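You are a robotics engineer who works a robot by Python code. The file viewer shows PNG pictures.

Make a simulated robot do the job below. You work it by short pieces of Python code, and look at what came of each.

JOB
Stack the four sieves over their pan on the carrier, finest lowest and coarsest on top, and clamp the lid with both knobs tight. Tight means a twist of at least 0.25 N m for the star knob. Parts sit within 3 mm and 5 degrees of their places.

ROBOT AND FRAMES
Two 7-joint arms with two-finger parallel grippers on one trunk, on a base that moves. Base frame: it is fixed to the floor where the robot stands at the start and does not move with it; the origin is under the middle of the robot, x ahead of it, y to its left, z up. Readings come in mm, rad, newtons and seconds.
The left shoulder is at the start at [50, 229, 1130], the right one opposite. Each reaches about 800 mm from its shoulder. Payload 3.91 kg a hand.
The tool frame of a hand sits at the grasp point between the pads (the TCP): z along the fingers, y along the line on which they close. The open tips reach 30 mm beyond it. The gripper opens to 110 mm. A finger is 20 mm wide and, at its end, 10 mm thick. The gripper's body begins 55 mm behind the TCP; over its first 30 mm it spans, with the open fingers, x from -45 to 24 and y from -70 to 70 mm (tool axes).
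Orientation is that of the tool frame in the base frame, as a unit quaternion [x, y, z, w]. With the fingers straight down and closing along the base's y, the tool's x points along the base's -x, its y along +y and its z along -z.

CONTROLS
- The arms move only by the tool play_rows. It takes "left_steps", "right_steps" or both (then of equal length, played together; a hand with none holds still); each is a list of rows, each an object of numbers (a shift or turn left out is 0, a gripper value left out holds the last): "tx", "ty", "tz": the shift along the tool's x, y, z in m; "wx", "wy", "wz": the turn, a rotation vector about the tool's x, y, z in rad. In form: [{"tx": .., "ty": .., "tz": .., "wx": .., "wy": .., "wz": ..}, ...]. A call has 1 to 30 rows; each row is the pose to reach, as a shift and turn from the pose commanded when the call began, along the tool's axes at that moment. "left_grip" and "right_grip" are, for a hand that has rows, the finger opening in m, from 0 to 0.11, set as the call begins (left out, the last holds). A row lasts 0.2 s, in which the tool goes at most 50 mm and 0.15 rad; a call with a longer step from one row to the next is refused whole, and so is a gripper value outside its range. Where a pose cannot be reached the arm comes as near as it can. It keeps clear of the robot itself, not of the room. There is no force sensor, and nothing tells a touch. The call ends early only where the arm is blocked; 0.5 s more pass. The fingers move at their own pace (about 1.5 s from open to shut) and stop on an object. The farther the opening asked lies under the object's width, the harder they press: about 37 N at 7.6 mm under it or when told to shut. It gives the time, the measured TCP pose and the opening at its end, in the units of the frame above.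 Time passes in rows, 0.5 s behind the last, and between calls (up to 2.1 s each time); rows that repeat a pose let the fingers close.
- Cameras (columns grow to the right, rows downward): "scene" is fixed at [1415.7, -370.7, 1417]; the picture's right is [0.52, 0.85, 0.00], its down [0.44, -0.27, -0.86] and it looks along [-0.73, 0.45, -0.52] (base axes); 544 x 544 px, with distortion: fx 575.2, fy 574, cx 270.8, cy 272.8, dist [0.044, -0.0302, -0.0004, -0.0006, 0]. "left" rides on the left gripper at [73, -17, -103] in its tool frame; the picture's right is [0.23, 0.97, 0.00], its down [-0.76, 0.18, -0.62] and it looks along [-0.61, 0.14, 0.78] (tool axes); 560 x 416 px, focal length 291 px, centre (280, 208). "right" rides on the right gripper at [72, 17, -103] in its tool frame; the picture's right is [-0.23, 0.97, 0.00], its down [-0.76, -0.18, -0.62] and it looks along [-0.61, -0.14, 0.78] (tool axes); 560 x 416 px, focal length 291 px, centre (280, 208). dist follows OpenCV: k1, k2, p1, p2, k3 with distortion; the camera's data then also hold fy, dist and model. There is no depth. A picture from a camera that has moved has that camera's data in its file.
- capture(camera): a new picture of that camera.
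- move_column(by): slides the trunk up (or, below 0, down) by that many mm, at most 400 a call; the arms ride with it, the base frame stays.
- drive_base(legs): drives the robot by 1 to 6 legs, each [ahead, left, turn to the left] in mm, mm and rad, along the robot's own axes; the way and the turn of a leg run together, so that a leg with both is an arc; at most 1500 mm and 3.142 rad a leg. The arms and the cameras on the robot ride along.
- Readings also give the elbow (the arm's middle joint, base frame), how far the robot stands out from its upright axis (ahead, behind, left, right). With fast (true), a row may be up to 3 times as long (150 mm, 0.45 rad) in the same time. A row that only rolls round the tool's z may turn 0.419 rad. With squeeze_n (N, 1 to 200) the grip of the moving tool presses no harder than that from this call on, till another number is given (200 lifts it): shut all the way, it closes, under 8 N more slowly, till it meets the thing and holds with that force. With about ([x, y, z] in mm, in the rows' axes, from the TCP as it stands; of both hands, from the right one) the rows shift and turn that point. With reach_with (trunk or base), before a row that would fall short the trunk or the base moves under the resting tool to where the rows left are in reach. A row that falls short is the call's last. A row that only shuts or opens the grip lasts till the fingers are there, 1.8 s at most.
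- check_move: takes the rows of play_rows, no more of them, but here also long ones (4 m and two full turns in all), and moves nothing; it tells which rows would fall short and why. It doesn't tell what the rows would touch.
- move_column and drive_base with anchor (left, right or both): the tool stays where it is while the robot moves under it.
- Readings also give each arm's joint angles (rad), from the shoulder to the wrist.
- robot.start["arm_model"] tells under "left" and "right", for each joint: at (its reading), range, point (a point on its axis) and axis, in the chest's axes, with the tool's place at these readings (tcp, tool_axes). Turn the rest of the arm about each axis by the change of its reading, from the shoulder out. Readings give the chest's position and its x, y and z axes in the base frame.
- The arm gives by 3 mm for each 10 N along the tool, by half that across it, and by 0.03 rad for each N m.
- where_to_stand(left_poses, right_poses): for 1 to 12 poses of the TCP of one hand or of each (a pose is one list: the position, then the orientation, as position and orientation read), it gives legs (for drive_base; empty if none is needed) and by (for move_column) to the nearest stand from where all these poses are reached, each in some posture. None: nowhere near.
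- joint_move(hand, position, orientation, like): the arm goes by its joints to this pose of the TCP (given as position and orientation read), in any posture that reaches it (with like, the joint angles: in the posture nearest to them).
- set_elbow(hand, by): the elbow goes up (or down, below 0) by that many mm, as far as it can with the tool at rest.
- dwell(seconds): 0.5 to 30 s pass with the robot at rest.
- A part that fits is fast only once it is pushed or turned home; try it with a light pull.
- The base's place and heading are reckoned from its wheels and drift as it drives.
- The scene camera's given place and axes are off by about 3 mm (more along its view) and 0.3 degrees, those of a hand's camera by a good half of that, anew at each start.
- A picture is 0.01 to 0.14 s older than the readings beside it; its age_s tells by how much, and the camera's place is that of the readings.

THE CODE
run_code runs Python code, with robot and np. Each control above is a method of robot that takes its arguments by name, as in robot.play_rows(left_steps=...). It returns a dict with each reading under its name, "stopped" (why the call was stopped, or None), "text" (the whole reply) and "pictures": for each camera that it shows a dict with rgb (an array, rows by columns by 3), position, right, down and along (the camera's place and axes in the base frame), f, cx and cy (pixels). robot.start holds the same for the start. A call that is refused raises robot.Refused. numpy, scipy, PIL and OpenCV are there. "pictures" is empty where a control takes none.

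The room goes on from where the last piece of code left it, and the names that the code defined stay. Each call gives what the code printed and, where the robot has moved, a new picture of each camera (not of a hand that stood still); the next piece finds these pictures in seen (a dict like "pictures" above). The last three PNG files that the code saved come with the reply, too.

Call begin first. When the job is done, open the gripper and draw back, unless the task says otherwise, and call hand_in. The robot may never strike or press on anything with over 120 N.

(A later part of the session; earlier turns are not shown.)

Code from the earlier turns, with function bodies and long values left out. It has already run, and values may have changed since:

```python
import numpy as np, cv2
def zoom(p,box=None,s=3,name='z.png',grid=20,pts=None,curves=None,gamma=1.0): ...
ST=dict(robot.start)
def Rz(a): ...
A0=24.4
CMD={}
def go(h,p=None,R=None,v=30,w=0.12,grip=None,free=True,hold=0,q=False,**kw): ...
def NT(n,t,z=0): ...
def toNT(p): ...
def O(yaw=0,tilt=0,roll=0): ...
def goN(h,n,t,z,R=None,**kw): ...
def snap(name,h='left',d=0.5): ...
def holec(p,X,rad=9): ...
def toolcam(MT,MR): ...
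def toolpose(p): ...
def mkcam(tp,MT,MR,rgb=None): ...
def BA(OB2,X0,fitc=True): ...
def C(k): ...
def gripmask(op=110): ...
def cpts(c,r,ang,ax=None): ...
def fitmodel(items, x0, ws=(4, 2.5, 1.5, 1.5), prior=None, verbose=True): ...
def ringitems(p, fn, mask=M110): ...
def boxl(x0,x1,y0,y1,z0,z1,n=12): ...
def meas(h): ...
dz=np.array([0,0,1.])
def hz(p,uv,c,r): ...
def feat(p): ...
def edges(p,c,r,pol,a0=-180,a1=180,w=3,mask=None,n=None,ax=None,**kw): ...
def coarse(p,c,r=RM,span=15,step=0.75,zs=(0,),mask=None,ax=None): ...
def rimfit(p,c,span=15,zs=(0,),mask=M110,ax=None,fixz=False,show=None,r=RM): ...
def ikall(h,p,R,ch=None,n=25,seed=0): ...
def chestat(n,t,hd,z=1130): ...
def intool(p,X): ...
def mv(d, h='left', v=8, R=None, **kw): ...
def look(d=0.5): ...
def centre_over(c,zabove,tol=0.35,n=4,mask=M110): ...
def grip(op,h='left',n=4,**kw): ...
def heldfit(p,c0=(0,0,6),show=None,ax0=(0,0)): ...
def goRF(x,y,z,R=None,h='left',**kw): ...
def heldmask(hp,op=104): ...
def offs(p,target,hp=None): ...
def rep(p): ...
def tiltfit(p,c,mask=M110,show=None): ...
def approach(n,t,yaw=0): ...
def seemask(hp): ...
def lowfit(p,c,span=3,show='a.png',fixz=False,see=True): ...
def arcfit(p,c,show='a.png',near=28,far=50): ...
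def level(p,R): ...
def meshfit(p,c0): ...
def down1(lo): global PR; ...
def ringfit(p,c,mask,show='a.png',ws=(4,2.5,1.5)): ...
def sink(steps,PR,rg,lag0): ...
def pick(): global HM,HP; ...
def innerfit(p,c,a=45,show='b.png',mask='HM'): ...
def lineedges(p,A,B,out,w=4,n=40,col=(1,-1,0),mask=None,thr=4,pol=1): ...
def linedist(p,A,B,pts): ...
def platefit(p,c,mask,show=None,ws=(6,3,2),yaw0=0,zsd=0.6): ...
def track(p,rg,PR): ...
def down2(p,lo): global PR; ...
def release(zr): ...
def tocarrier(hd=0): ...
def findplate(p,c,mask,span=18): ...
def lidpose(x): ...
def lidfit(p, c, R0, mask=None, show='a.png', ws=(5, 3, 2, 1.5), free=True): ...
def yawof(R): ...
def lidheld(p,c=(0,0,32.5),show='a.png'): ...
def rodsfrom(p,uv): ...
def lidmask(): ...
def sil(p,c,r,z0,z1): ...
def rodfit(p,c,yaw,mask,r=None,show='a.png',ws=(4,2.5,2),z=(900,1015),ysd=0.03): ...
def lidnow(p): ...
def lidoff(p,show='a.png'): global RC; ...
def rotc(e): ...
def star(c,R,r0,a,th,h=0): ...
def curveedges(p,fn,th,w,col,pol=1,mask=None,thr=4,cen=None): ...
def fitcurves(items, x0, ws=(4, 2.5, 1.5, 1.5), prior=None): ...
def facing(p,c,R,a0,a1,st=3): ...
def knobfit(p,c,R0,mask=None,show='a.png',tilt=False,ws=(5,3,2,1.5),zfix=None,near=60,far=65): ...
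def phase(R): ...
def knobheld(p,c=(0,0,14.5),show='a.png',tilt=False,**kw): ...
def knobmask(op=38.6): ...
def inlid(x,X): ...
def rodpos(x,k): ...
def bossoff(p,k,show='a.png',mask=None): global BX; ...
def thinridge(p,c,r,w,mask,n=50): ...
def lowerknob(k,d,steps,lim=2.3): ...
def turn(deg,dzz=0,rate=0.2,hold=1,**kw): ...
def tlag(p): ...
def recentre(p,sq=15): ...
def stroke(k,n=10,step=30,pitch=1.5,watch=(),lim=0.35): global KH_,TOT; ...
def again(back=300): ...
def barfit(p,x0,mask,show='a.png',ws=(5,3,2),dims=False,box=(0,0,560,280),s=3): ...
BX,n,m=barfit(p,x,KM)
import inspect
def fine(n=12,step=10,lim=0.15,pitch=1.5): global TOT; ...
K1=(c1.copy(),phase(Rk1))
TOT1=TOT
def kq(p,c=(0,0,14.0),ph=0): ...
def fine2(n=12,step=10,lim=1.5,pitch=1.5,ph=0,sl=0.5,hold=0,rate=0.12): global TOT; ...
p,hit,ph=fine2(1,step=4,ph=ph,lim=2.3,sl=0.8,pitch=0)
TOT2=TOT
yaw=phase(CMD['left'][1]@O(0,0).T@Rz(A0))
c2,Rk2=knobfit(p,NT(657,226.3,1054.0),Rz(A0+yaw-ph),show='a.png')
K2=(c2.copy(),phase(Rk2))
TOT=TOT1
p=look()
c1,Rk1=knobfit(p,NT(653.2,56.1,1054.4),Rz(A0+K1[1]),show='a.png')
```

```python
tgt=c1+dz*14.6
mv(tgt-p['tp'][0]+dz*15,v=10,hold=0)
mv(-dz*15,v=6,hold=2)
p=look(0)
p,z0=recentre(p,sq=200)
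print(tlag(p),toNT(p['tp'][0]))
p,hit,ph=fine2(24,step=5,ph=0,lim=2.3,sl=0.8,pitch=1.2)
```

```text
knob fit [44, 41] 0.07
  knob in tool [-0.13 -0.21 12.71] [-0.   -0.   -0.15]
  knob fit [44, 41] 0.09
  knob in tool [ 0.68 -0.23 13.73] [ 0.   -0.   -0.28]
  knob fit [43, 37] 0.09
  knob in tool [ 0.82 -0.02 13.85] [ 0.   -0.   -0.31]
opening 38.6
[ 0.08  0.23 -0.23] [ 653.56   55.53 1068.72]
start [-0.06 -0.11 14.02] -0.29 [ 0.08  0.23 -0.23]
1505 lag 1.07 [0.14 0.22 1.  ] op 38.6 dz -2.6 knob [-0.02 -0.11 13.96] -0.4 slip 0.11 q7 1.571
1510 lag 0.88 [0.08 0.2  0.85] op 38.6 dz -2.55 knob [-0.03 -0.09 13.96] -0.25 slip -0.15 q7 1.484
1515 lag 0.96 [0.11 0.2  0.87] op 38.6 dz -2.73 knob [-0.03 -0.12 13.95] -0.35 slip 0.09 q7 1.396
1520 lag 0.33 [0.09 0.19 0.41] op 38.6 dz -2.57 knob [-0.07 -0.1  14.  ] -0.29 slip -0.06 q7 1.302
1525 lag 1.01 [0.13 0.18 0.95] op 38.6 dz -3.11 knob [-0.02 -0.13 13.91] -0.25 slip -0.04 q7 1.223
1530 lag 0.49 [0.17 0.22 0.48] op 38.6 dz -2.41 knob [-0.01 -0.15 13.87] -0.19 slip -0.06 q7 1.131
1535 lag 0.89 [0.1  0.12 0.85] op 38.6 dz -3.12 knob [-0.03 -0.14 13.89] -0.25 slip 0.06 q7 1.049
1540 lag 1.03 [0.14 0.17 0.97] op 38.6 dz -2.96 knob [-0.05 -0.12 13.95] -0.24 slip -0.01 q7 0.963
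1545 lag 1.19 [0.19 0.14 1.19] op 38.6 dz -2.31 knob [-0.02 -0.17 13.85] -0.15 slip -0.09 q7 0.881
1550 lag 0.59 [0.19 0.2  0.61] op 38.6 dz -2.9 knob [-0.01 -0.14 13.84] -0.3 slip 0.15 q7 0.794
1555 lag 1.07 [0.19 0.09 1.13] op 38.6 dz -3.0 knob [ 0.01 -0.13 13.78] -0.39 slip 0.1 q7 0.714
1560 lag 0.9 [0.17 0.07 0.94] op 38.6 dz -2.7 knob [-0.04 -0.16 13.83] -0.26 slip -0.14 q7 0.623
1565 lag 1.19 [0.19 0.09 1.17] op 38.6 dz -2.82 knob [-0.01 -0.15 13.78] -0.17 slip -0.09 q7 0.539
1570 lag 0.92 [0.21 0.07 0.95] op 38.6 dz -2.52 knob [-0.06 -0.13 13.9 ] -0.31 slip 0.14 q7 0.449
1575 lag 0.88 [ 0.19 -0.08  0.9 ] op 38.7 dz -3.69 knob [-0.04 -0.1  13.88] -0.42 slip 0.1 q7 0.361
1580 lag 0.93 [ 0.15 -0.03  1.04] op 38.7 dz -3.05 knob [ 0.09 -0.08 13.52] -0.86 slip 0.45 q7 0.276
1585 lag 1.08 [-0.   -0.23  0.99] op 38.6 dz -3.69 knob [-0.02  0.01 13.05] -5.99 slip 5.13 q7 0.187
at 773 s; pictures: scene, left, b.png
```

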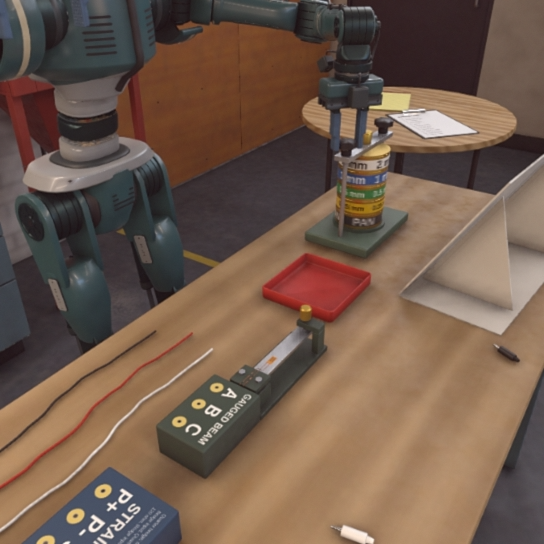

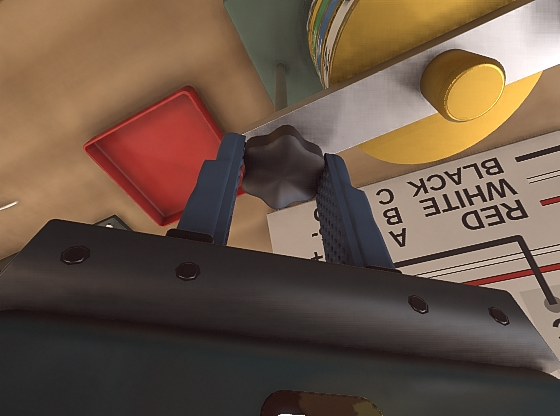

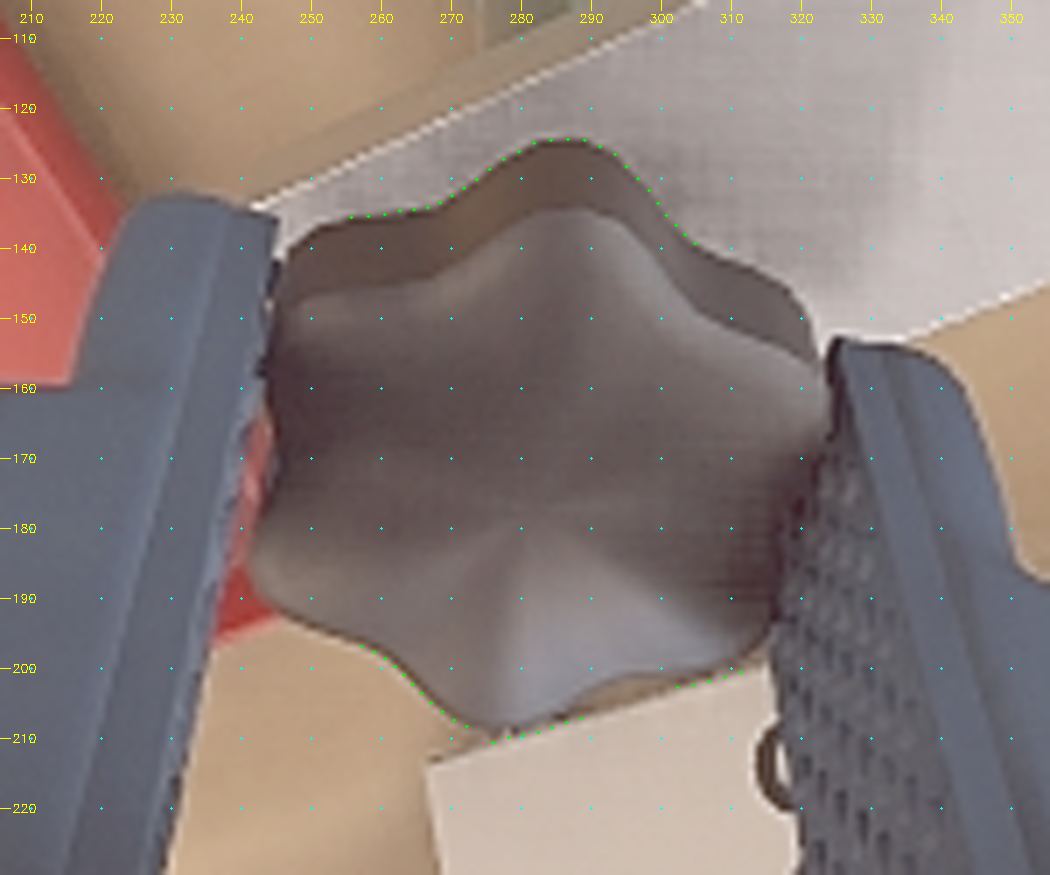

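```python
for i in range(3):
    p,hit,ph=fine2(1,step=5,ph=ph,lim=2.3,sl=0.8,pitch=0)
```

```text
start [-0.02  0.01 13.05] -6.0 [-0.   -0.23  0.99]
1590 lag 1.22 [-0.14 -0.37  1.19] op 38.5 dz -2.8 knob [-0.31 -0.12 14.15] -9.87 slip 3.86 q7 0.101
start [-0.31 -0.12 14.15] -9.88 [-0.14 -0.37  1.19]
1595 lag 1.63 [-0.11 -0.35  1.61] op 38.5 dz -2.88 knob [-0.46 -0.05 14.39] -14.46 slip 4.58 q7 0.021
start [-0.45 -0.05 14.38] -14.47 [-0.11 -0.35  1.61]
1600 lag 1.43 [-0.16 -0.34  1.37] op 38.3 dz -2.28 knob [-0.27 -0.11 14.49] -19.53 slip 5.06 q7 -0.072
at 775 s; pictures: scene, left, b.png
```

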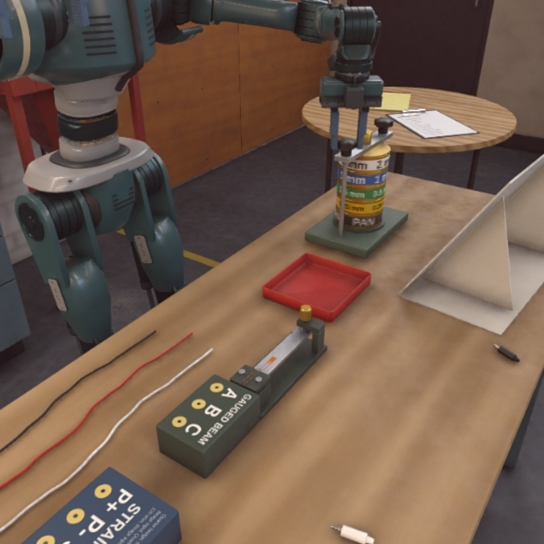

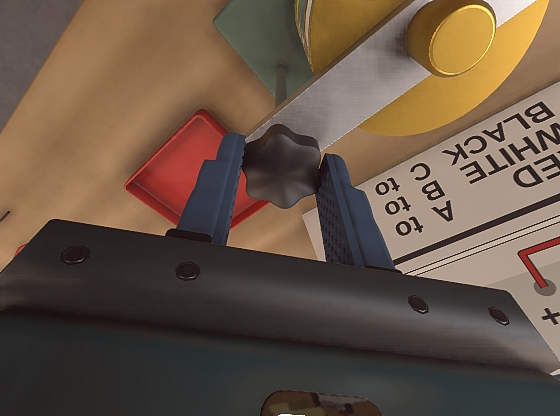

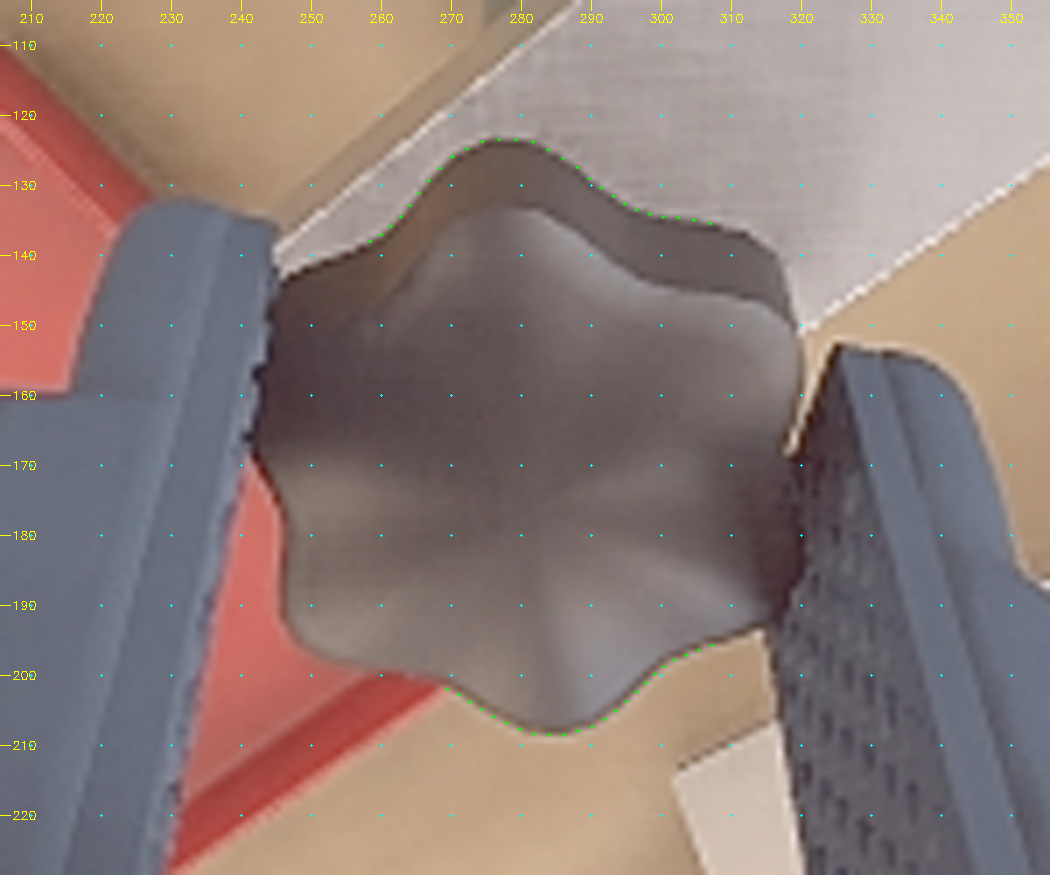

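```python
TOT1=TOT
turn(-1.0,hold=1)
grip(62,n=5)
p=look(0);print('lag after release',tlag(p));print(kq(p,ph=ph))
mv([0,0,58],v=12,hold=1)
p=look(0)
yaw=phase(CMD['left'][1]@O(0,0).T@Rz(A0));print('yaw',yaw)
c1,Rk1=knobfit(p,NT(653.2,56.1,1054.2),Rz(A0+yaw-ph),show='b.png');print(toNT(c1),phase(Rk1));K1=(c1.copy(),phase(Rk1))
KSKIP=-1
goN('left',656.7,226.2,1126,O(K2[1]+60,0),v=25)
p=look()
c2,Rk2=knobfit(p,NT(656.7,226.2,1054.2),Rz(A0+K2[1]+60),show='a.png');print(toNT(c2),phase(Rk2),K2[1]+60)
```

```text
opening 62.4
lag after release [-0.13 -0.33 -0.17]
(array([-0.14, -0.07, 15.42]), np.float64(-20.511248353174924))
yaw -55.46311892624837
  knob fit [34, 41] 0.09
[ 652.66   55.49 1055.04] -35.00652659021303
left NT [ 657.28  227.72 1124.8 ] err [ 0.58  1.52 -1.2 ] [-0.04  0.11  0.21] open 62.4 q [ 1.44  0.96 -1.24  1.46  1.47 -1.78  0.71]
  knob fit [44, 41] 0.06
[ 657.14  226.28 1053.32] 12.80920069351152 12.582244212256349
at 782 s; pictures: scene, left, b.png, a.png
```

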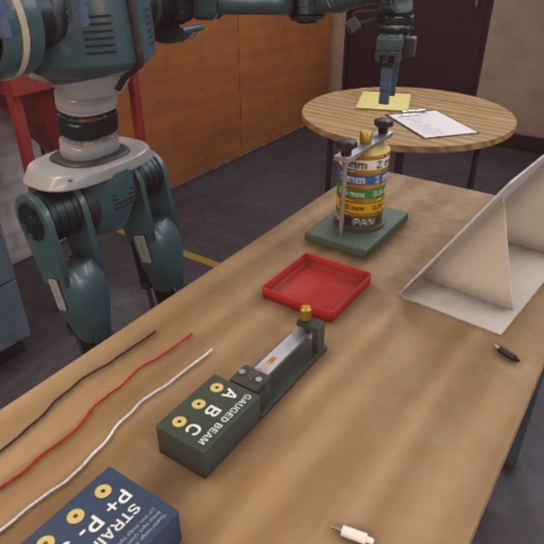

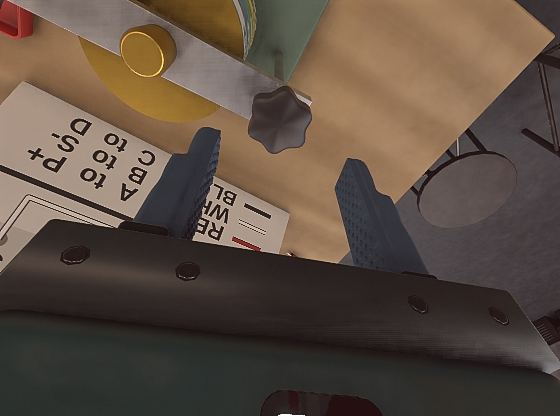

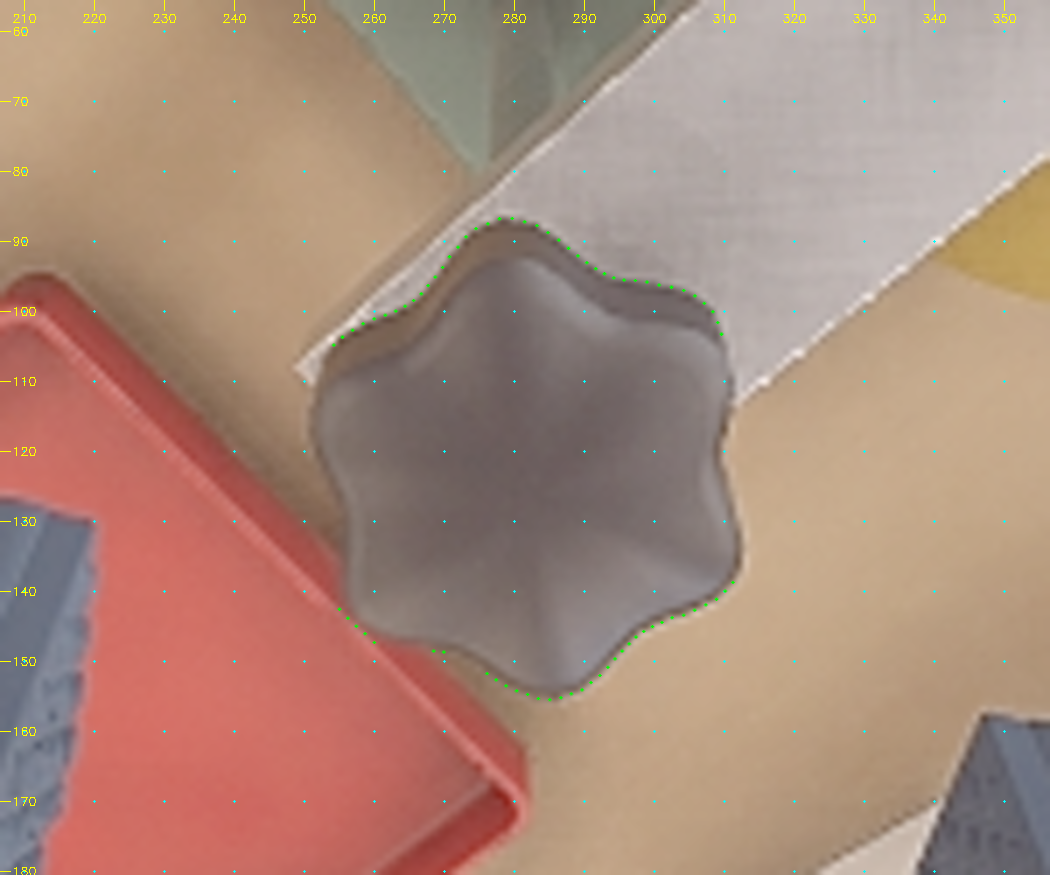

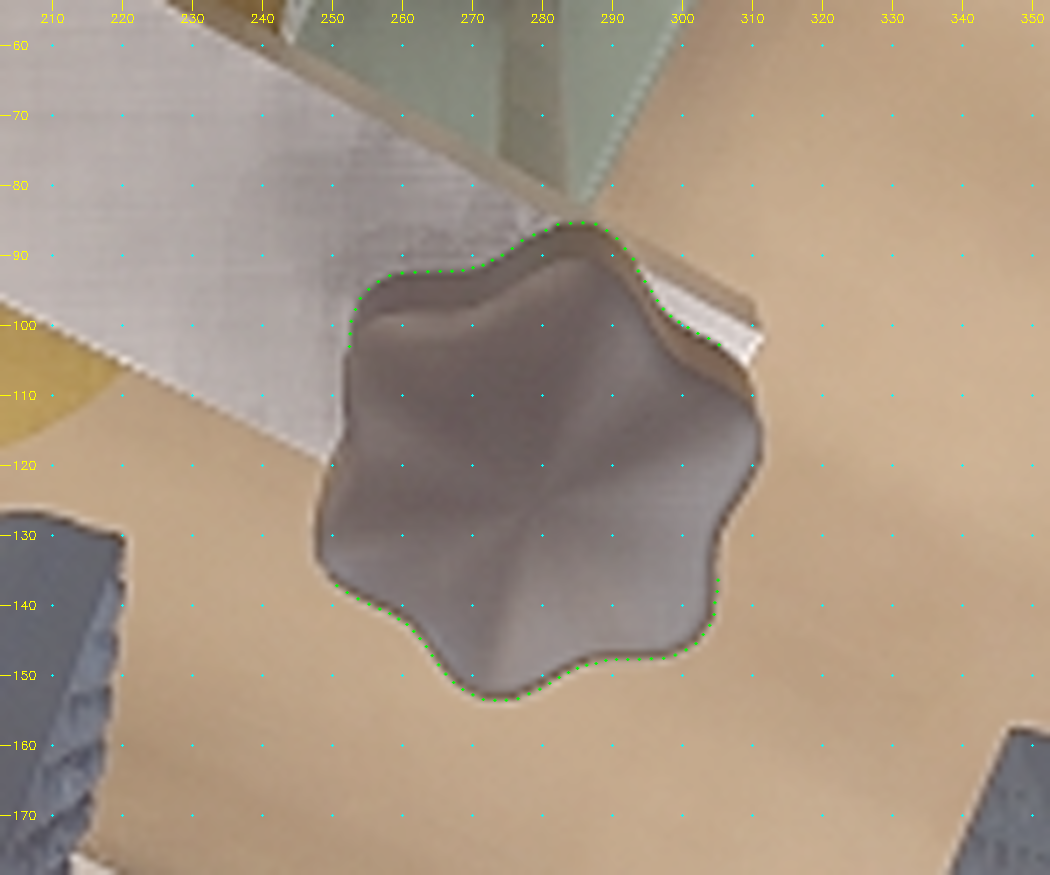

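```python
TOT=TOT2
tgt=c2+dz*15.2
mv(tgt-p['tp'][0]+dz*15,v=10,hold=0)
mv(-dz*15,v=6,hold=2)
p=look(0)
p,z0=recentre(p,sq=200)
print(tlag(p),toNT(p['tp'][0]))
ph=0
for i in range(3):
    p,hit,ph=fine2(1,step=4,ph=ph,lim=2.3,sl=0.8,pitch=0)
```

```text
knob fit [44, 41] 0.09
  knob in tool [ 1.28  0.61 15.57] [-0.   -0.   -0.02]
  knob fit [44, 41] 0.08
  knob in tool [ 0.25  1.26 13.77] [-0.   -0.   -0.02]
  knob fit [44, 41] 0.08
  knob in tool [-0.16 -0.5  13.57] [-0.   -0.    0.01]
opening 37.8
[ 0.05 -0.11  0.09] [ 656.91  226.02 1067.76]
start [-0.23 -0.12 13.49] -0.32 [ 0.05 -0.11  0.09]
1618 lag 1.93 [0.   0.01 1.92] op 37.9 dz -0.54 knob [ 0.26 -0.13 13.55] -2.09 slip 1.78 q7 0.674
start [ 0.26 -0.12 13.55] -2.08 [0.   0.01 1.92]
1622 lag 1.76 [-0.09  0.16  1.74] op 38.4 dz -0.76 knob [-0.7  -0.07 13.63] -5.84 slip 3.76 q7 0.604
start [-0.7  -0.07 13.64] -5.84 [-0.09  0.16  1.74]
1626 lag 1.26 [-0.16  0.17  1.25] op 38.4 dz -1.31 knob [-0.3  -0.12 13.61] -10.31 slip 4.47 q7 0.525
at 790 s; pictures: scene, left, b.png
```

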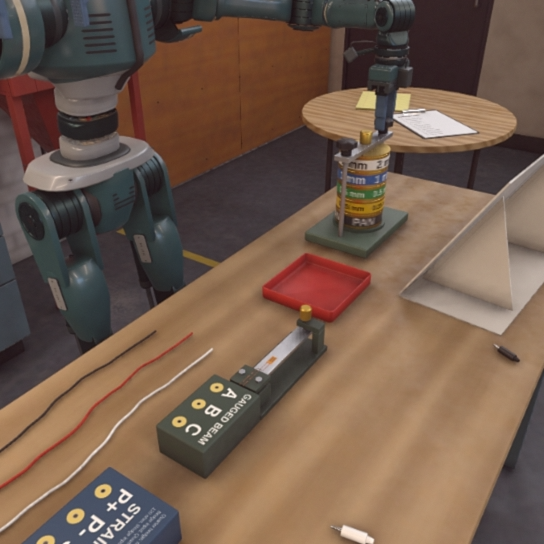

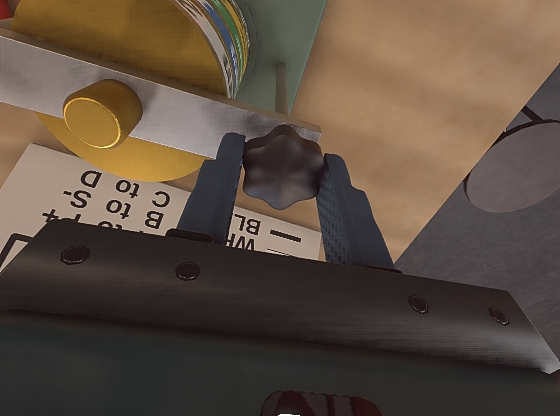

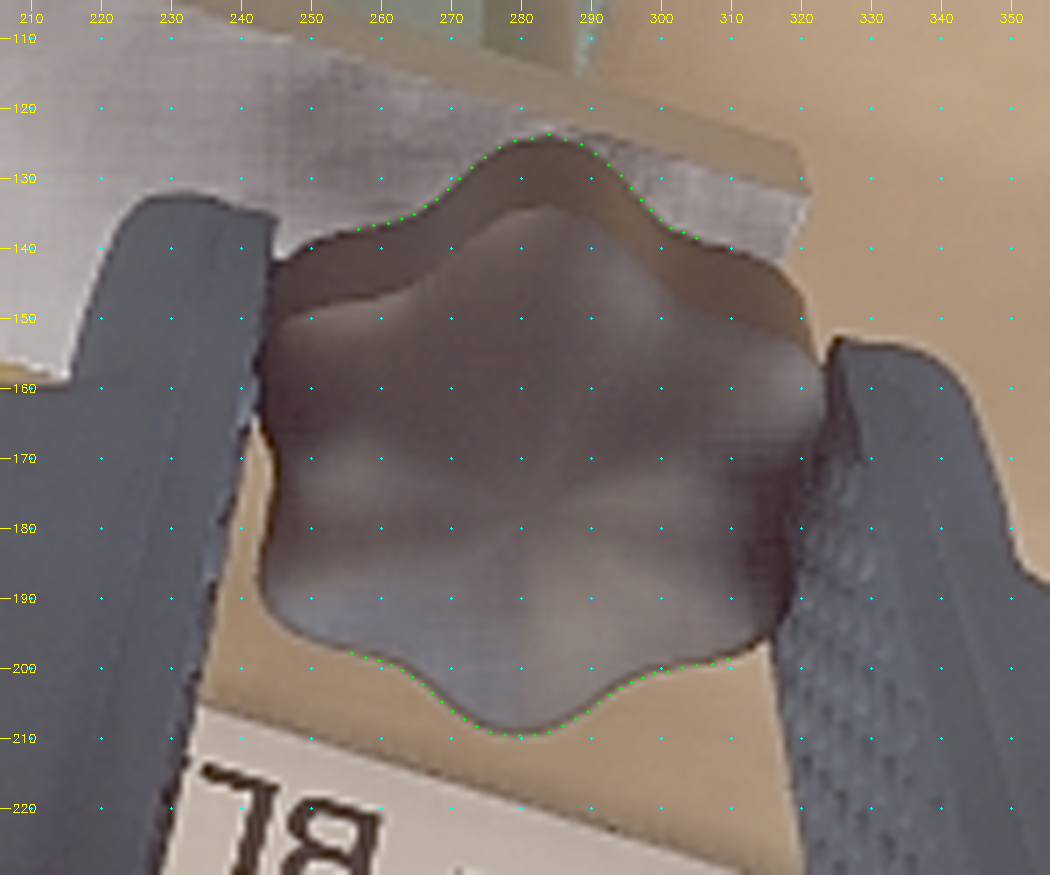

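```python
turn(-0.8,hold=1)
grip(62,n=5)
mv([0,0,62],v=12,hold=1)
p=look(0)
c2,Rk2=knobfit(p,NT(656.7,226.2,1054.2),Rz(A0+K2[1]+60),show=None);print(toNT(c2),phase(Rk2))
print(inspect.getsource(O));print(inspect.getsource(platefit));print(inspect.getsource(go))
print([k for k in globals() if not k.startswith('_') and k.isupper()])
```

```text
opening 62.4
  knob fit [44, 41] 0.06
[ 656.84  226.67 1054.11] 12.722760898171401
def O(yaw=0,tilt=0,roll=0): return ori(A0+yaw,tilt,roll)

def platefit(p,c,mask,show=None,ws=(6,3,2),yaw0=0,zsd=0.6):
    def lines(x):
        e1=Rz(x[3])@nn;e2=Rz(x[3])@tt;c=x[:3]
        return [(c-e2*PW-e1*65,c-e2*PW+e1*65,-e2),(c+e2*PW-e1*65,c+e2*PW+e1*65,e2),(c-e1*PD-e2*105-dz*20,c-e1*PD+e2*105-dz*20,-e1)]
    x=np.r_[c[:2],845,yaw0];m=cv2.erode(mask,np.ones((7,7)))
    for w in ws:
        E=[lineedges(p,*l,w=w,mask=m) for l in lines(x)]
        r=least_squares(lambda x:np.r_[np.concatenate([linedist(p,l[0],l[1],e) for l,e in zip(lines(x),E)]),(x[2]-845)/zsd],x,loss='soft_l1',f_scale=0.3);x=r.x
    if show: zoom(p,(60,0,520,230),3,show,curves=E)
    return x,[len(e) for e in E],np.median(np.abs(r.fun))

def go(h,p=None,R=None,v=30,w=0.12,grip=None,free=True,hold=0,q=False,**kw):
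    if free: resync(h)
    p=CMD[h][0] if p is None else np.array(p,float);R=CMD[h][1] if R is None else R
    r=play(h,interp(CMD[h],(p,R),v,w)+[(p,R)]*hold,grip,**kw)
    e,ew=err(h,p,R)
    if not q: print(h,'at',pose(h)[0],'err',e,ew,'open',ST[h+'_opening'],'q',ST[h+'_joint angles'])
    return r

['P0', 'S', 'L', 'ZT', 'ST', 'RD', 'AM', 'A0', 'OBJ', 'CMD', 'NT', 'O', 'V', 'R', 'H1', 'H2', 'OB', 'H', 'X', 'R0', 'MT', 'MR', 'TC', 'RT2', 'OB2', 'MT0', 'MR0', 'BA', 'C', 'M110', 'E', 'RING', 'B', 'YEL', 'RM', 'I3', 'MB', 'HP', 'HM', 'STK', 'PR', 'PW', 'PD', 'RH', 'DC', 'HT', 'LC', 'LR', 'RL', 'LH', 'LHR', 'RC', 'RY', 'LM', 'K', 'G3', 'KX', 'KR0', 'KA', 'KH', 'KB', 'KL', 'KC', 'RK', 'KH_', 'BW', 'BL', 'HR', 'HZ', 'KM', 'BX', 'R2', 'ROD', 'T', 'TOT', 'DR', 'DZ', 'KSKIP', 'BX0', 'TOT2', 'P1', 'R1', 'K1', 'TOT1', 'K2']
at 794 s; pictures: scene, left
```

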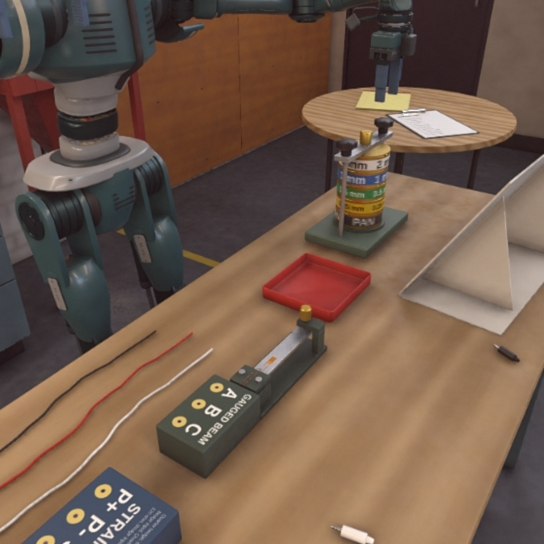

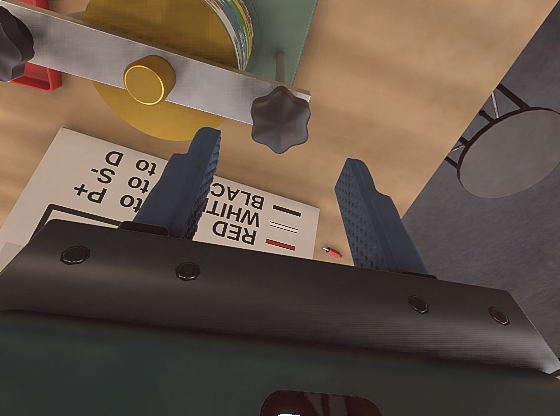

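```python
for tl in (0,20,35,-20):
    R=O(0,tl);print(tl,'cam',toNT(R@np.array([73,-17,-103.])),'along',toNT(R@np.array([-.61,.14,.78])),'z',toNT(R[:,2]))
print(ST['left_elbow'] if 'left_elbow' in ST else list(ST.keys()))
```

```text
0 cam [-73. -17. 103.] along [ 0.61  0.14 -0.78] z [ 0.  0. -1.]
20 cam [-103.83  -17.     71.82] along [ 0.84  0.14 -0.52] z [ 0.34  0.   -0.94]
35 cam [-118.88  -17.     42.5 ] along [ 0.95  0.14 -0.29] z [ 0.57  0.   -0.82]
-20 cam [-33.37 -17.   121.76] along [ 0.31  0.14 -0.94] z [-0.34 -0.   -0.94]
[209.3, 480.4, 1258.0]
at 794 s; pictures: none, as the robot has not moved
```

```python
goN('left',510,195,1130,O(0,5),v=25,grip=110)
goN('left',505,185,1020,O(0,20),v=25)
p=look()
zoom(p,(100,0,460,260),4,'a.png',grid=None) if False else None
import PIL.Image as I
I.fromarray(p['rgb'][0:270,110:450]).resize((1360,1080),I.LANCZOS).save('a.png')
```

```text
left NT [ 511.77  194.78 1128.4 ] err [ 1.77 -0.22 -1.6 ] [0.23 0.36 0.35] open 110.1 q [ 1.32  1.32 -1.15  2.18  1.56 -1.71  0.86]
left NT [ 503.73  183.83 1021.2 ] err [-1.27 -1.17  1.2 ] [-0.22 -0.32 -0.17] open 110.1 q [ 1.02  1.44 -1.31  2.36  1.01 -1.21  1.01]
at 799 s; pictures: scene, left, a.png
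```

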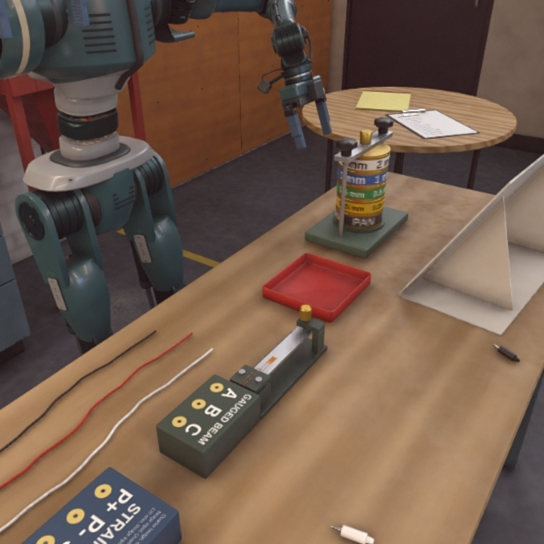

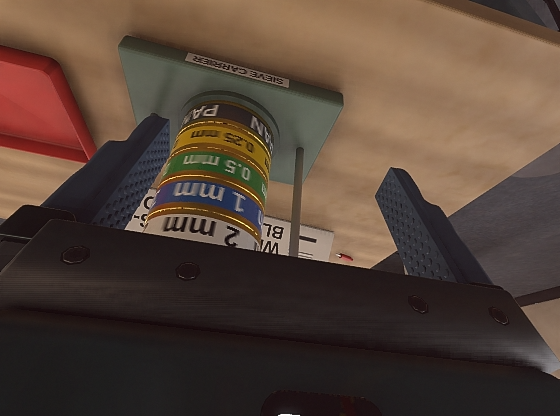

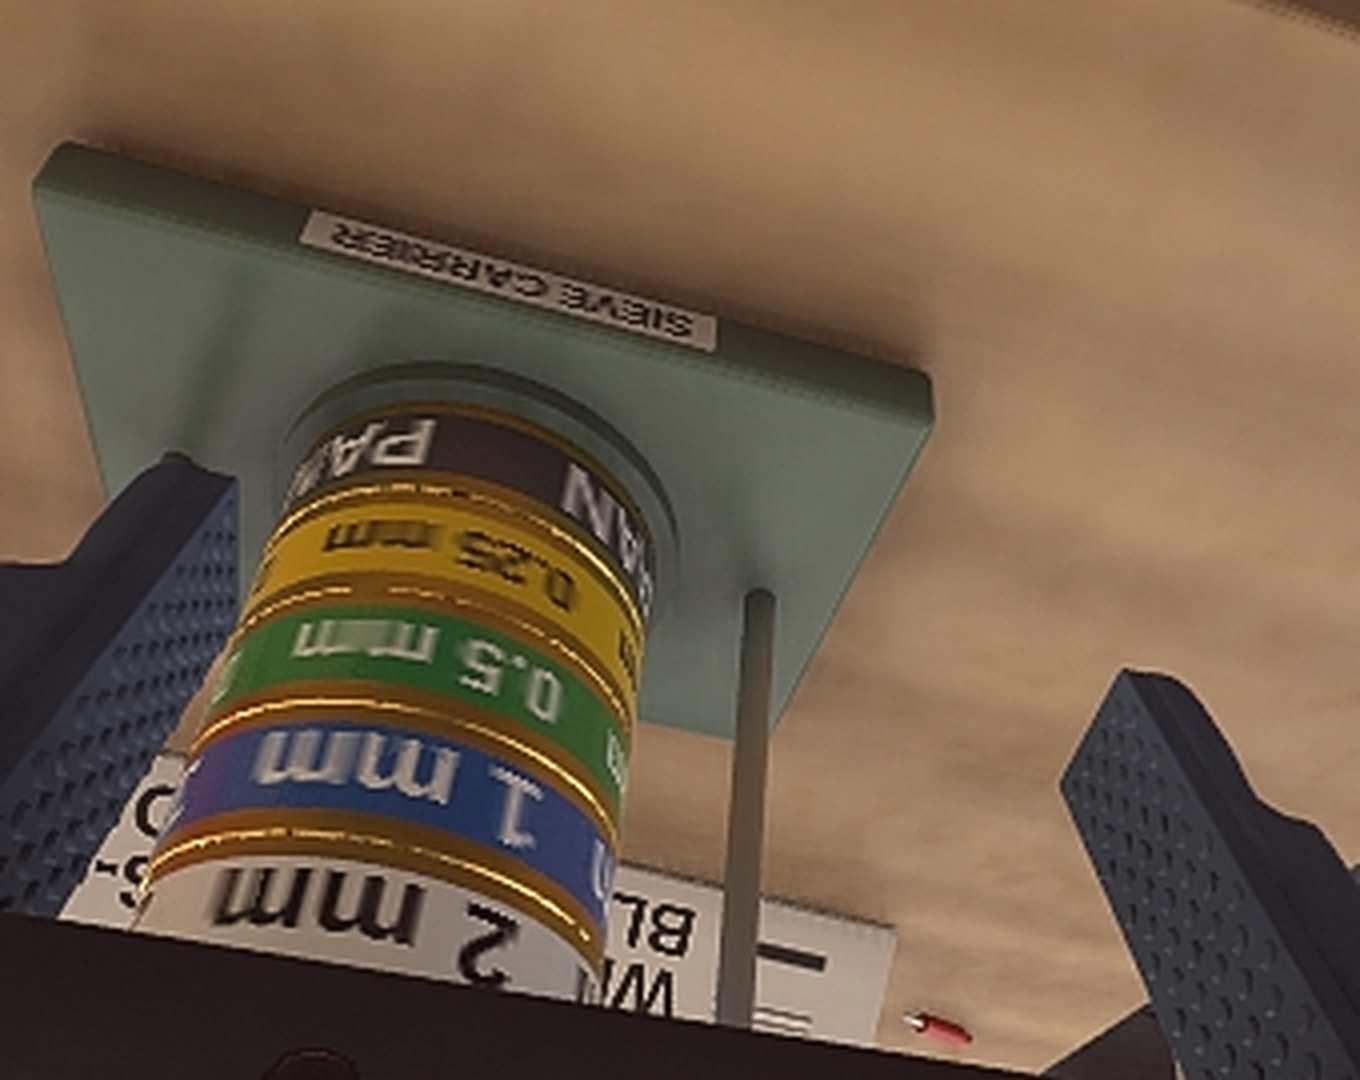

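```python
pa=p
x,n_,m_=platefit(p,BX,gripmask(110),show=None);print('carrier',toNT(x[:3]),x[3],n_,m_)
goN('left',525,175,1070,O(0,38),v=20)
p=look()
I.fromarray(p['rgb'][0:270,110:450]).rotate(180).resize((1360,1080),I.LANCZOS).save('a.png')
```

```text
carrier [656.85 140.66 843.78] -1.0943370309883158 [20, 40, 19] 0.03157583505793428
left NT [ 527.55  174.12 1070.  ] err [ 2.55 -0.88  0.  ] [ 0.35 -0.02 -0.22] open 110.1 q [ 1.02  1.49 -1.27  2.49  0.72 -1.14  1.18]
at 801 s; pictures: scene, left, a.png
```

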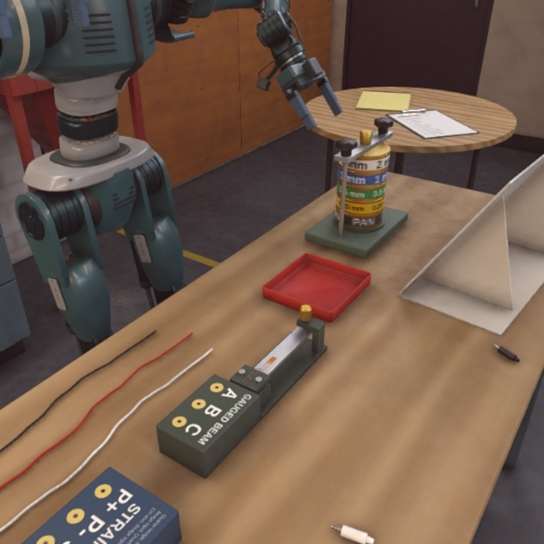

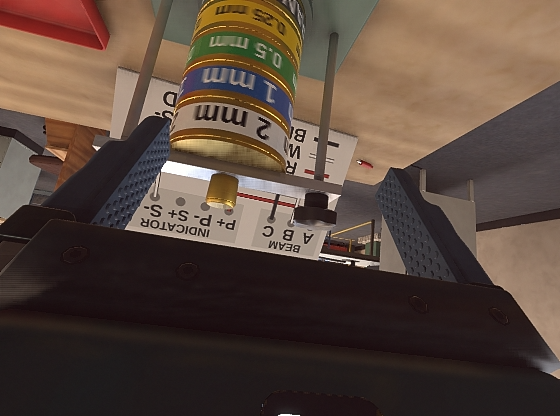

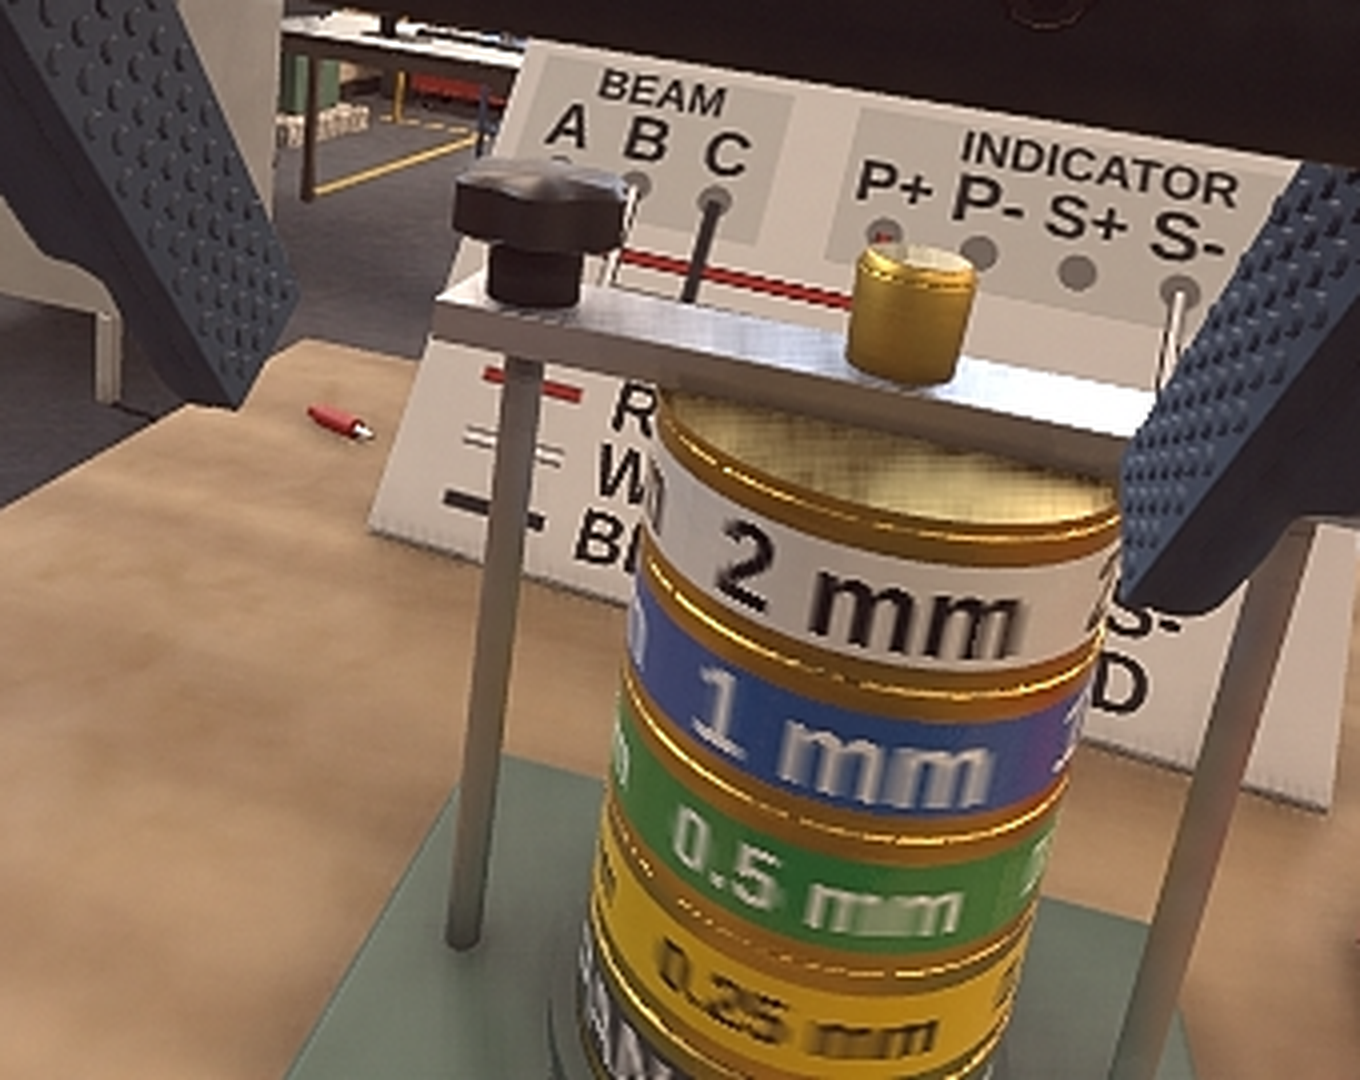

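```python
goN('left',535,110,1065,O(0,36),v=15)
p=look()
I.fromarray(p['rgb'][0:270,110:450]).rotate(180).resize((1360,1080),I.LANCZOS).save('a.png')
s0=robot.start['pictures']['scene']['rgb'];s1=robot.capture(camera='scene')['pictures']['scene']['rgb']
I.fromarray(np.hstack([s0,s1])).resize((1740,870),I.LANCZOS).save('b.png')
```

```text
left NT [ 532.57  111.12 1065.9 ] err [-2.43  1.12  0.9 ] [-0.31 -0.42 -0.01] open 110.1 q [ 1.15  1.22 -1.39  2.48  0.71 -1.37  1.33]
at 803 s; pictures: scene, left, a.png, b.png
```

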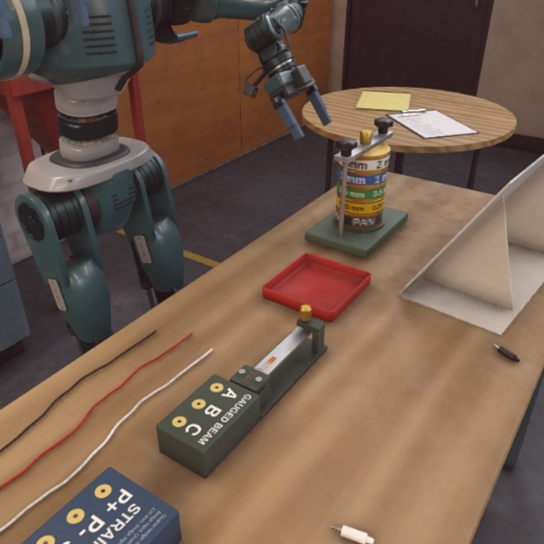

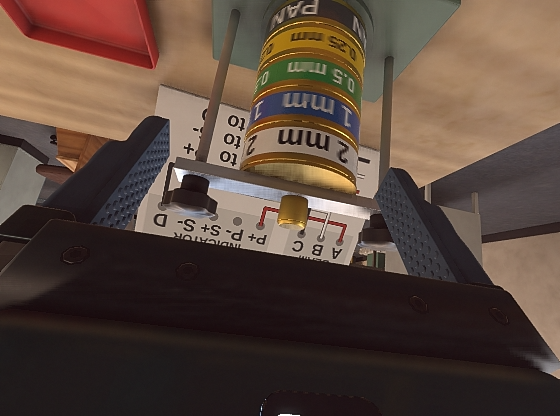

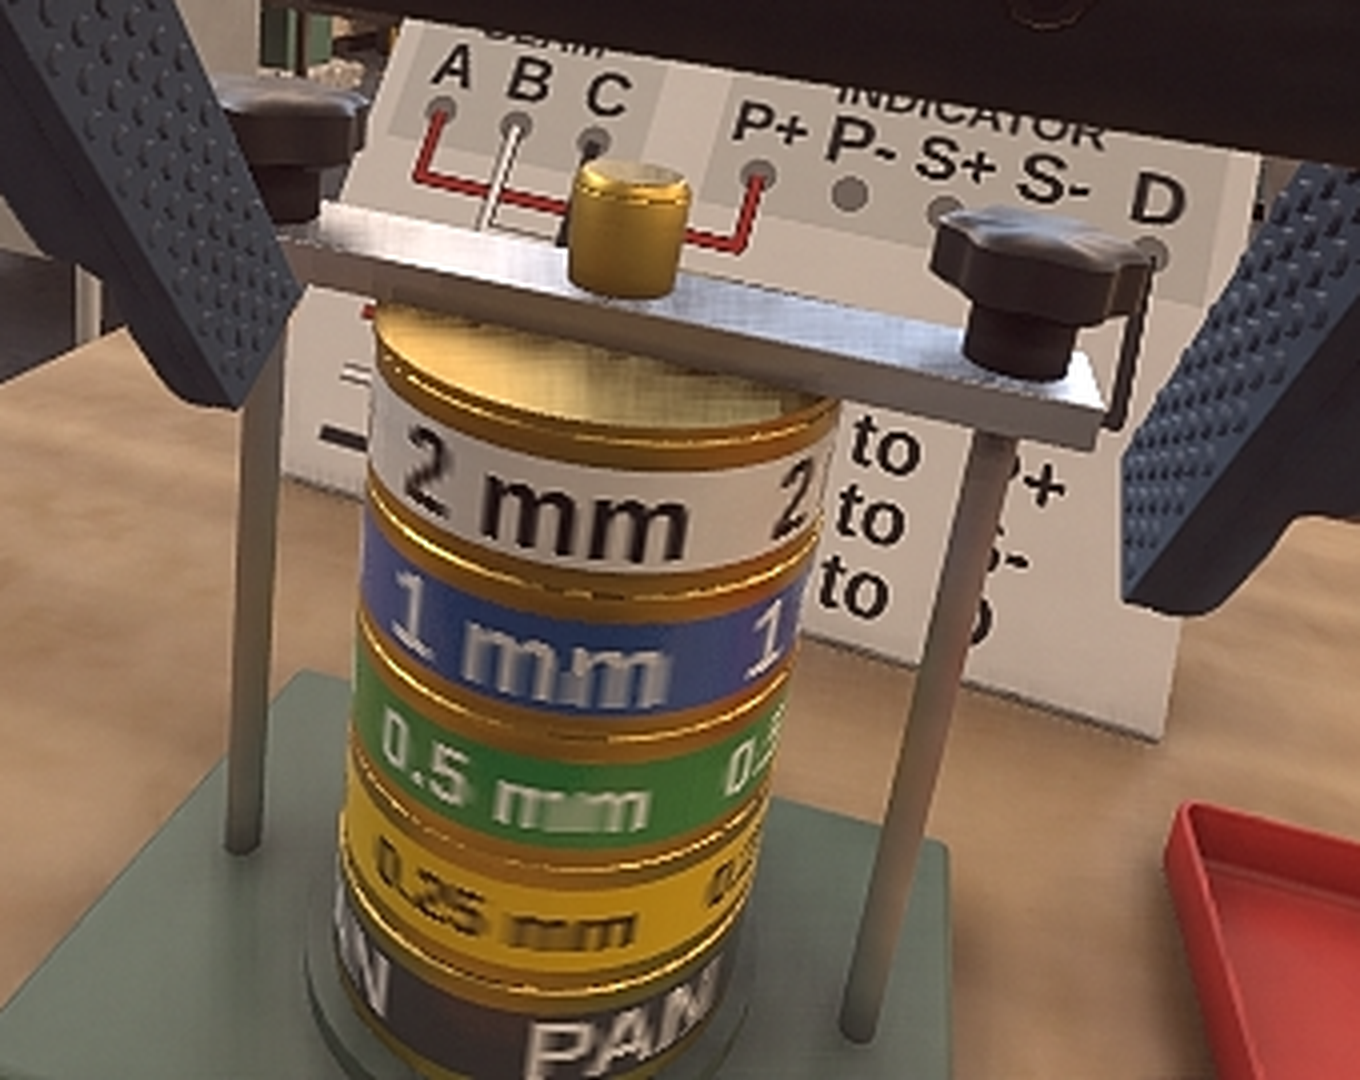

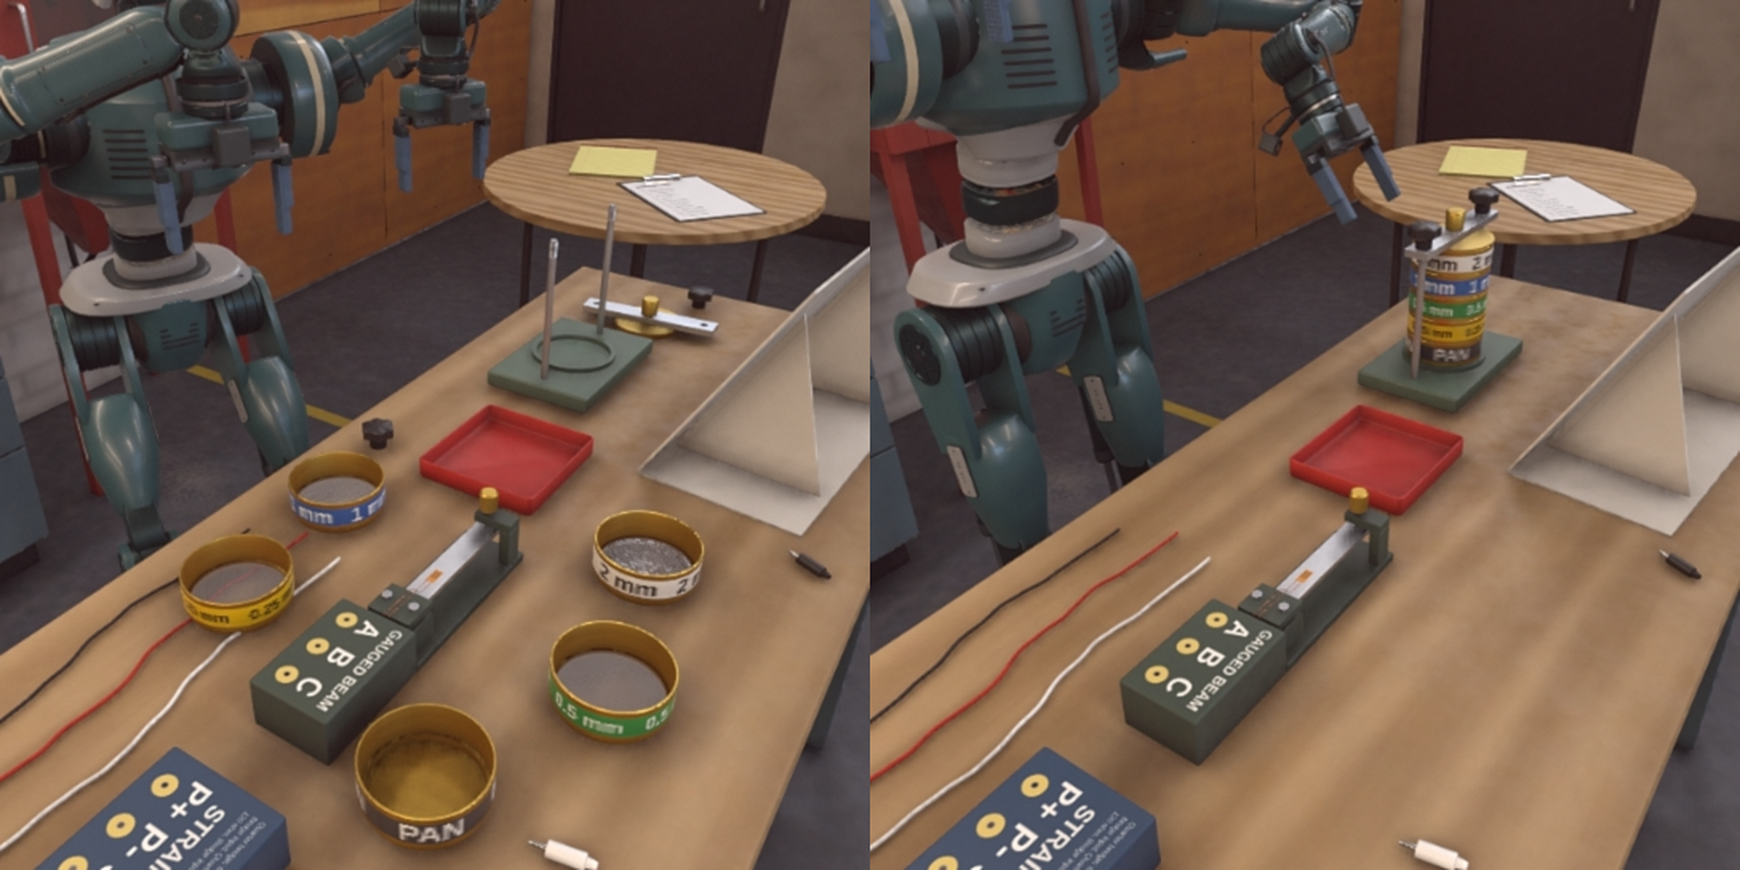

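```python
goN('left',540,130,1140,O(0,15),v=20)
goN('left',630,150,1150,O(0,0),v=20)
robot.dwell(seconds=5)
p=look()
for K_,nm in ((K1,'a.png'),(K2,'b.png')):
    c,Rk=knobfit(p,K_[0],Rz(A0+K_[1]),show=nm);print(toNT(c),round(phase(Rk),1),'was',round(K_[1],1))
goN('left',490,200,1190,O(0,0),v=25)
r=robot.dwell(seconds=1);print(r['text'][:900])
```

```text
left NT [ 541.96  129.15 1139.8 ] err [ 1.96 -0.85 -0.2 ] [ 0.11  0.45 -0.27] open 110.1 q [ 1.4   1.13 -1.2   2.22  1.42 -1.67  1.06]
left NT [ 628.05  149.5  1150.3 ] err [-1.95 -0.5   0.3 ] [ 0.05 -0.22  0.2 ] open 110.1 q [ 1.47  0.89 -1.22  1.66  1.52 -1.84  0.76]
  knob fit [18, 41] 0.06
[ 652.2    56.62 1054.49] -34.9 was -35.0
  knob fit [34, 34] 0.09
[ 656.31  227.1  1053.43] -47.4 was -47.4
left NT [ 491.13  201.07 1192.3 ] err [1.13 1.07 2.3 ] [0.09 0.14 0.09] open 110.1 q [ 1.47  1.3  -1.07  2.13  1.77 -1.92  0.87]
t: 814.7
left_position: [364.6, 386.2, 1192.2]
left_orientation: [-0.212, 0.977, 0.0, -0.002]
left_opening: 110.1
left_joint angles: [1.468, 1.302, -1.072, 2.131, 1.768, -1.927, 0.871]
left_elbow: [104.1, 488.0, 1275.3]
right_position: [571.4, -203.0, 1323.2]
right_orientation: [-0.207, 0.978, 0.0, 0.0]
right_opening: 110.2
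right_joint angles: [2.674, 1.171, -1.976, 2.051, -0.911, 1.93, -2.229]
right_elbow: [487.3, -469.2, 1396.7]
trunk travel left (down, up): [-497.0, 6.0]
robot x, y, heading: [177.9, -50.4, 0.414]
stands out: [396.0, 295.0, 590.0, 575.0]
chest position: [176.8, -50.7, 1275.6]
chest axes: [[0.9153, 0.4028, 0.0], [-0.4028, 0.9153, 0.0], [0.0, 0.0, 1.0]]
at 815 s; pictures: scene, left, a.png, b.png
```

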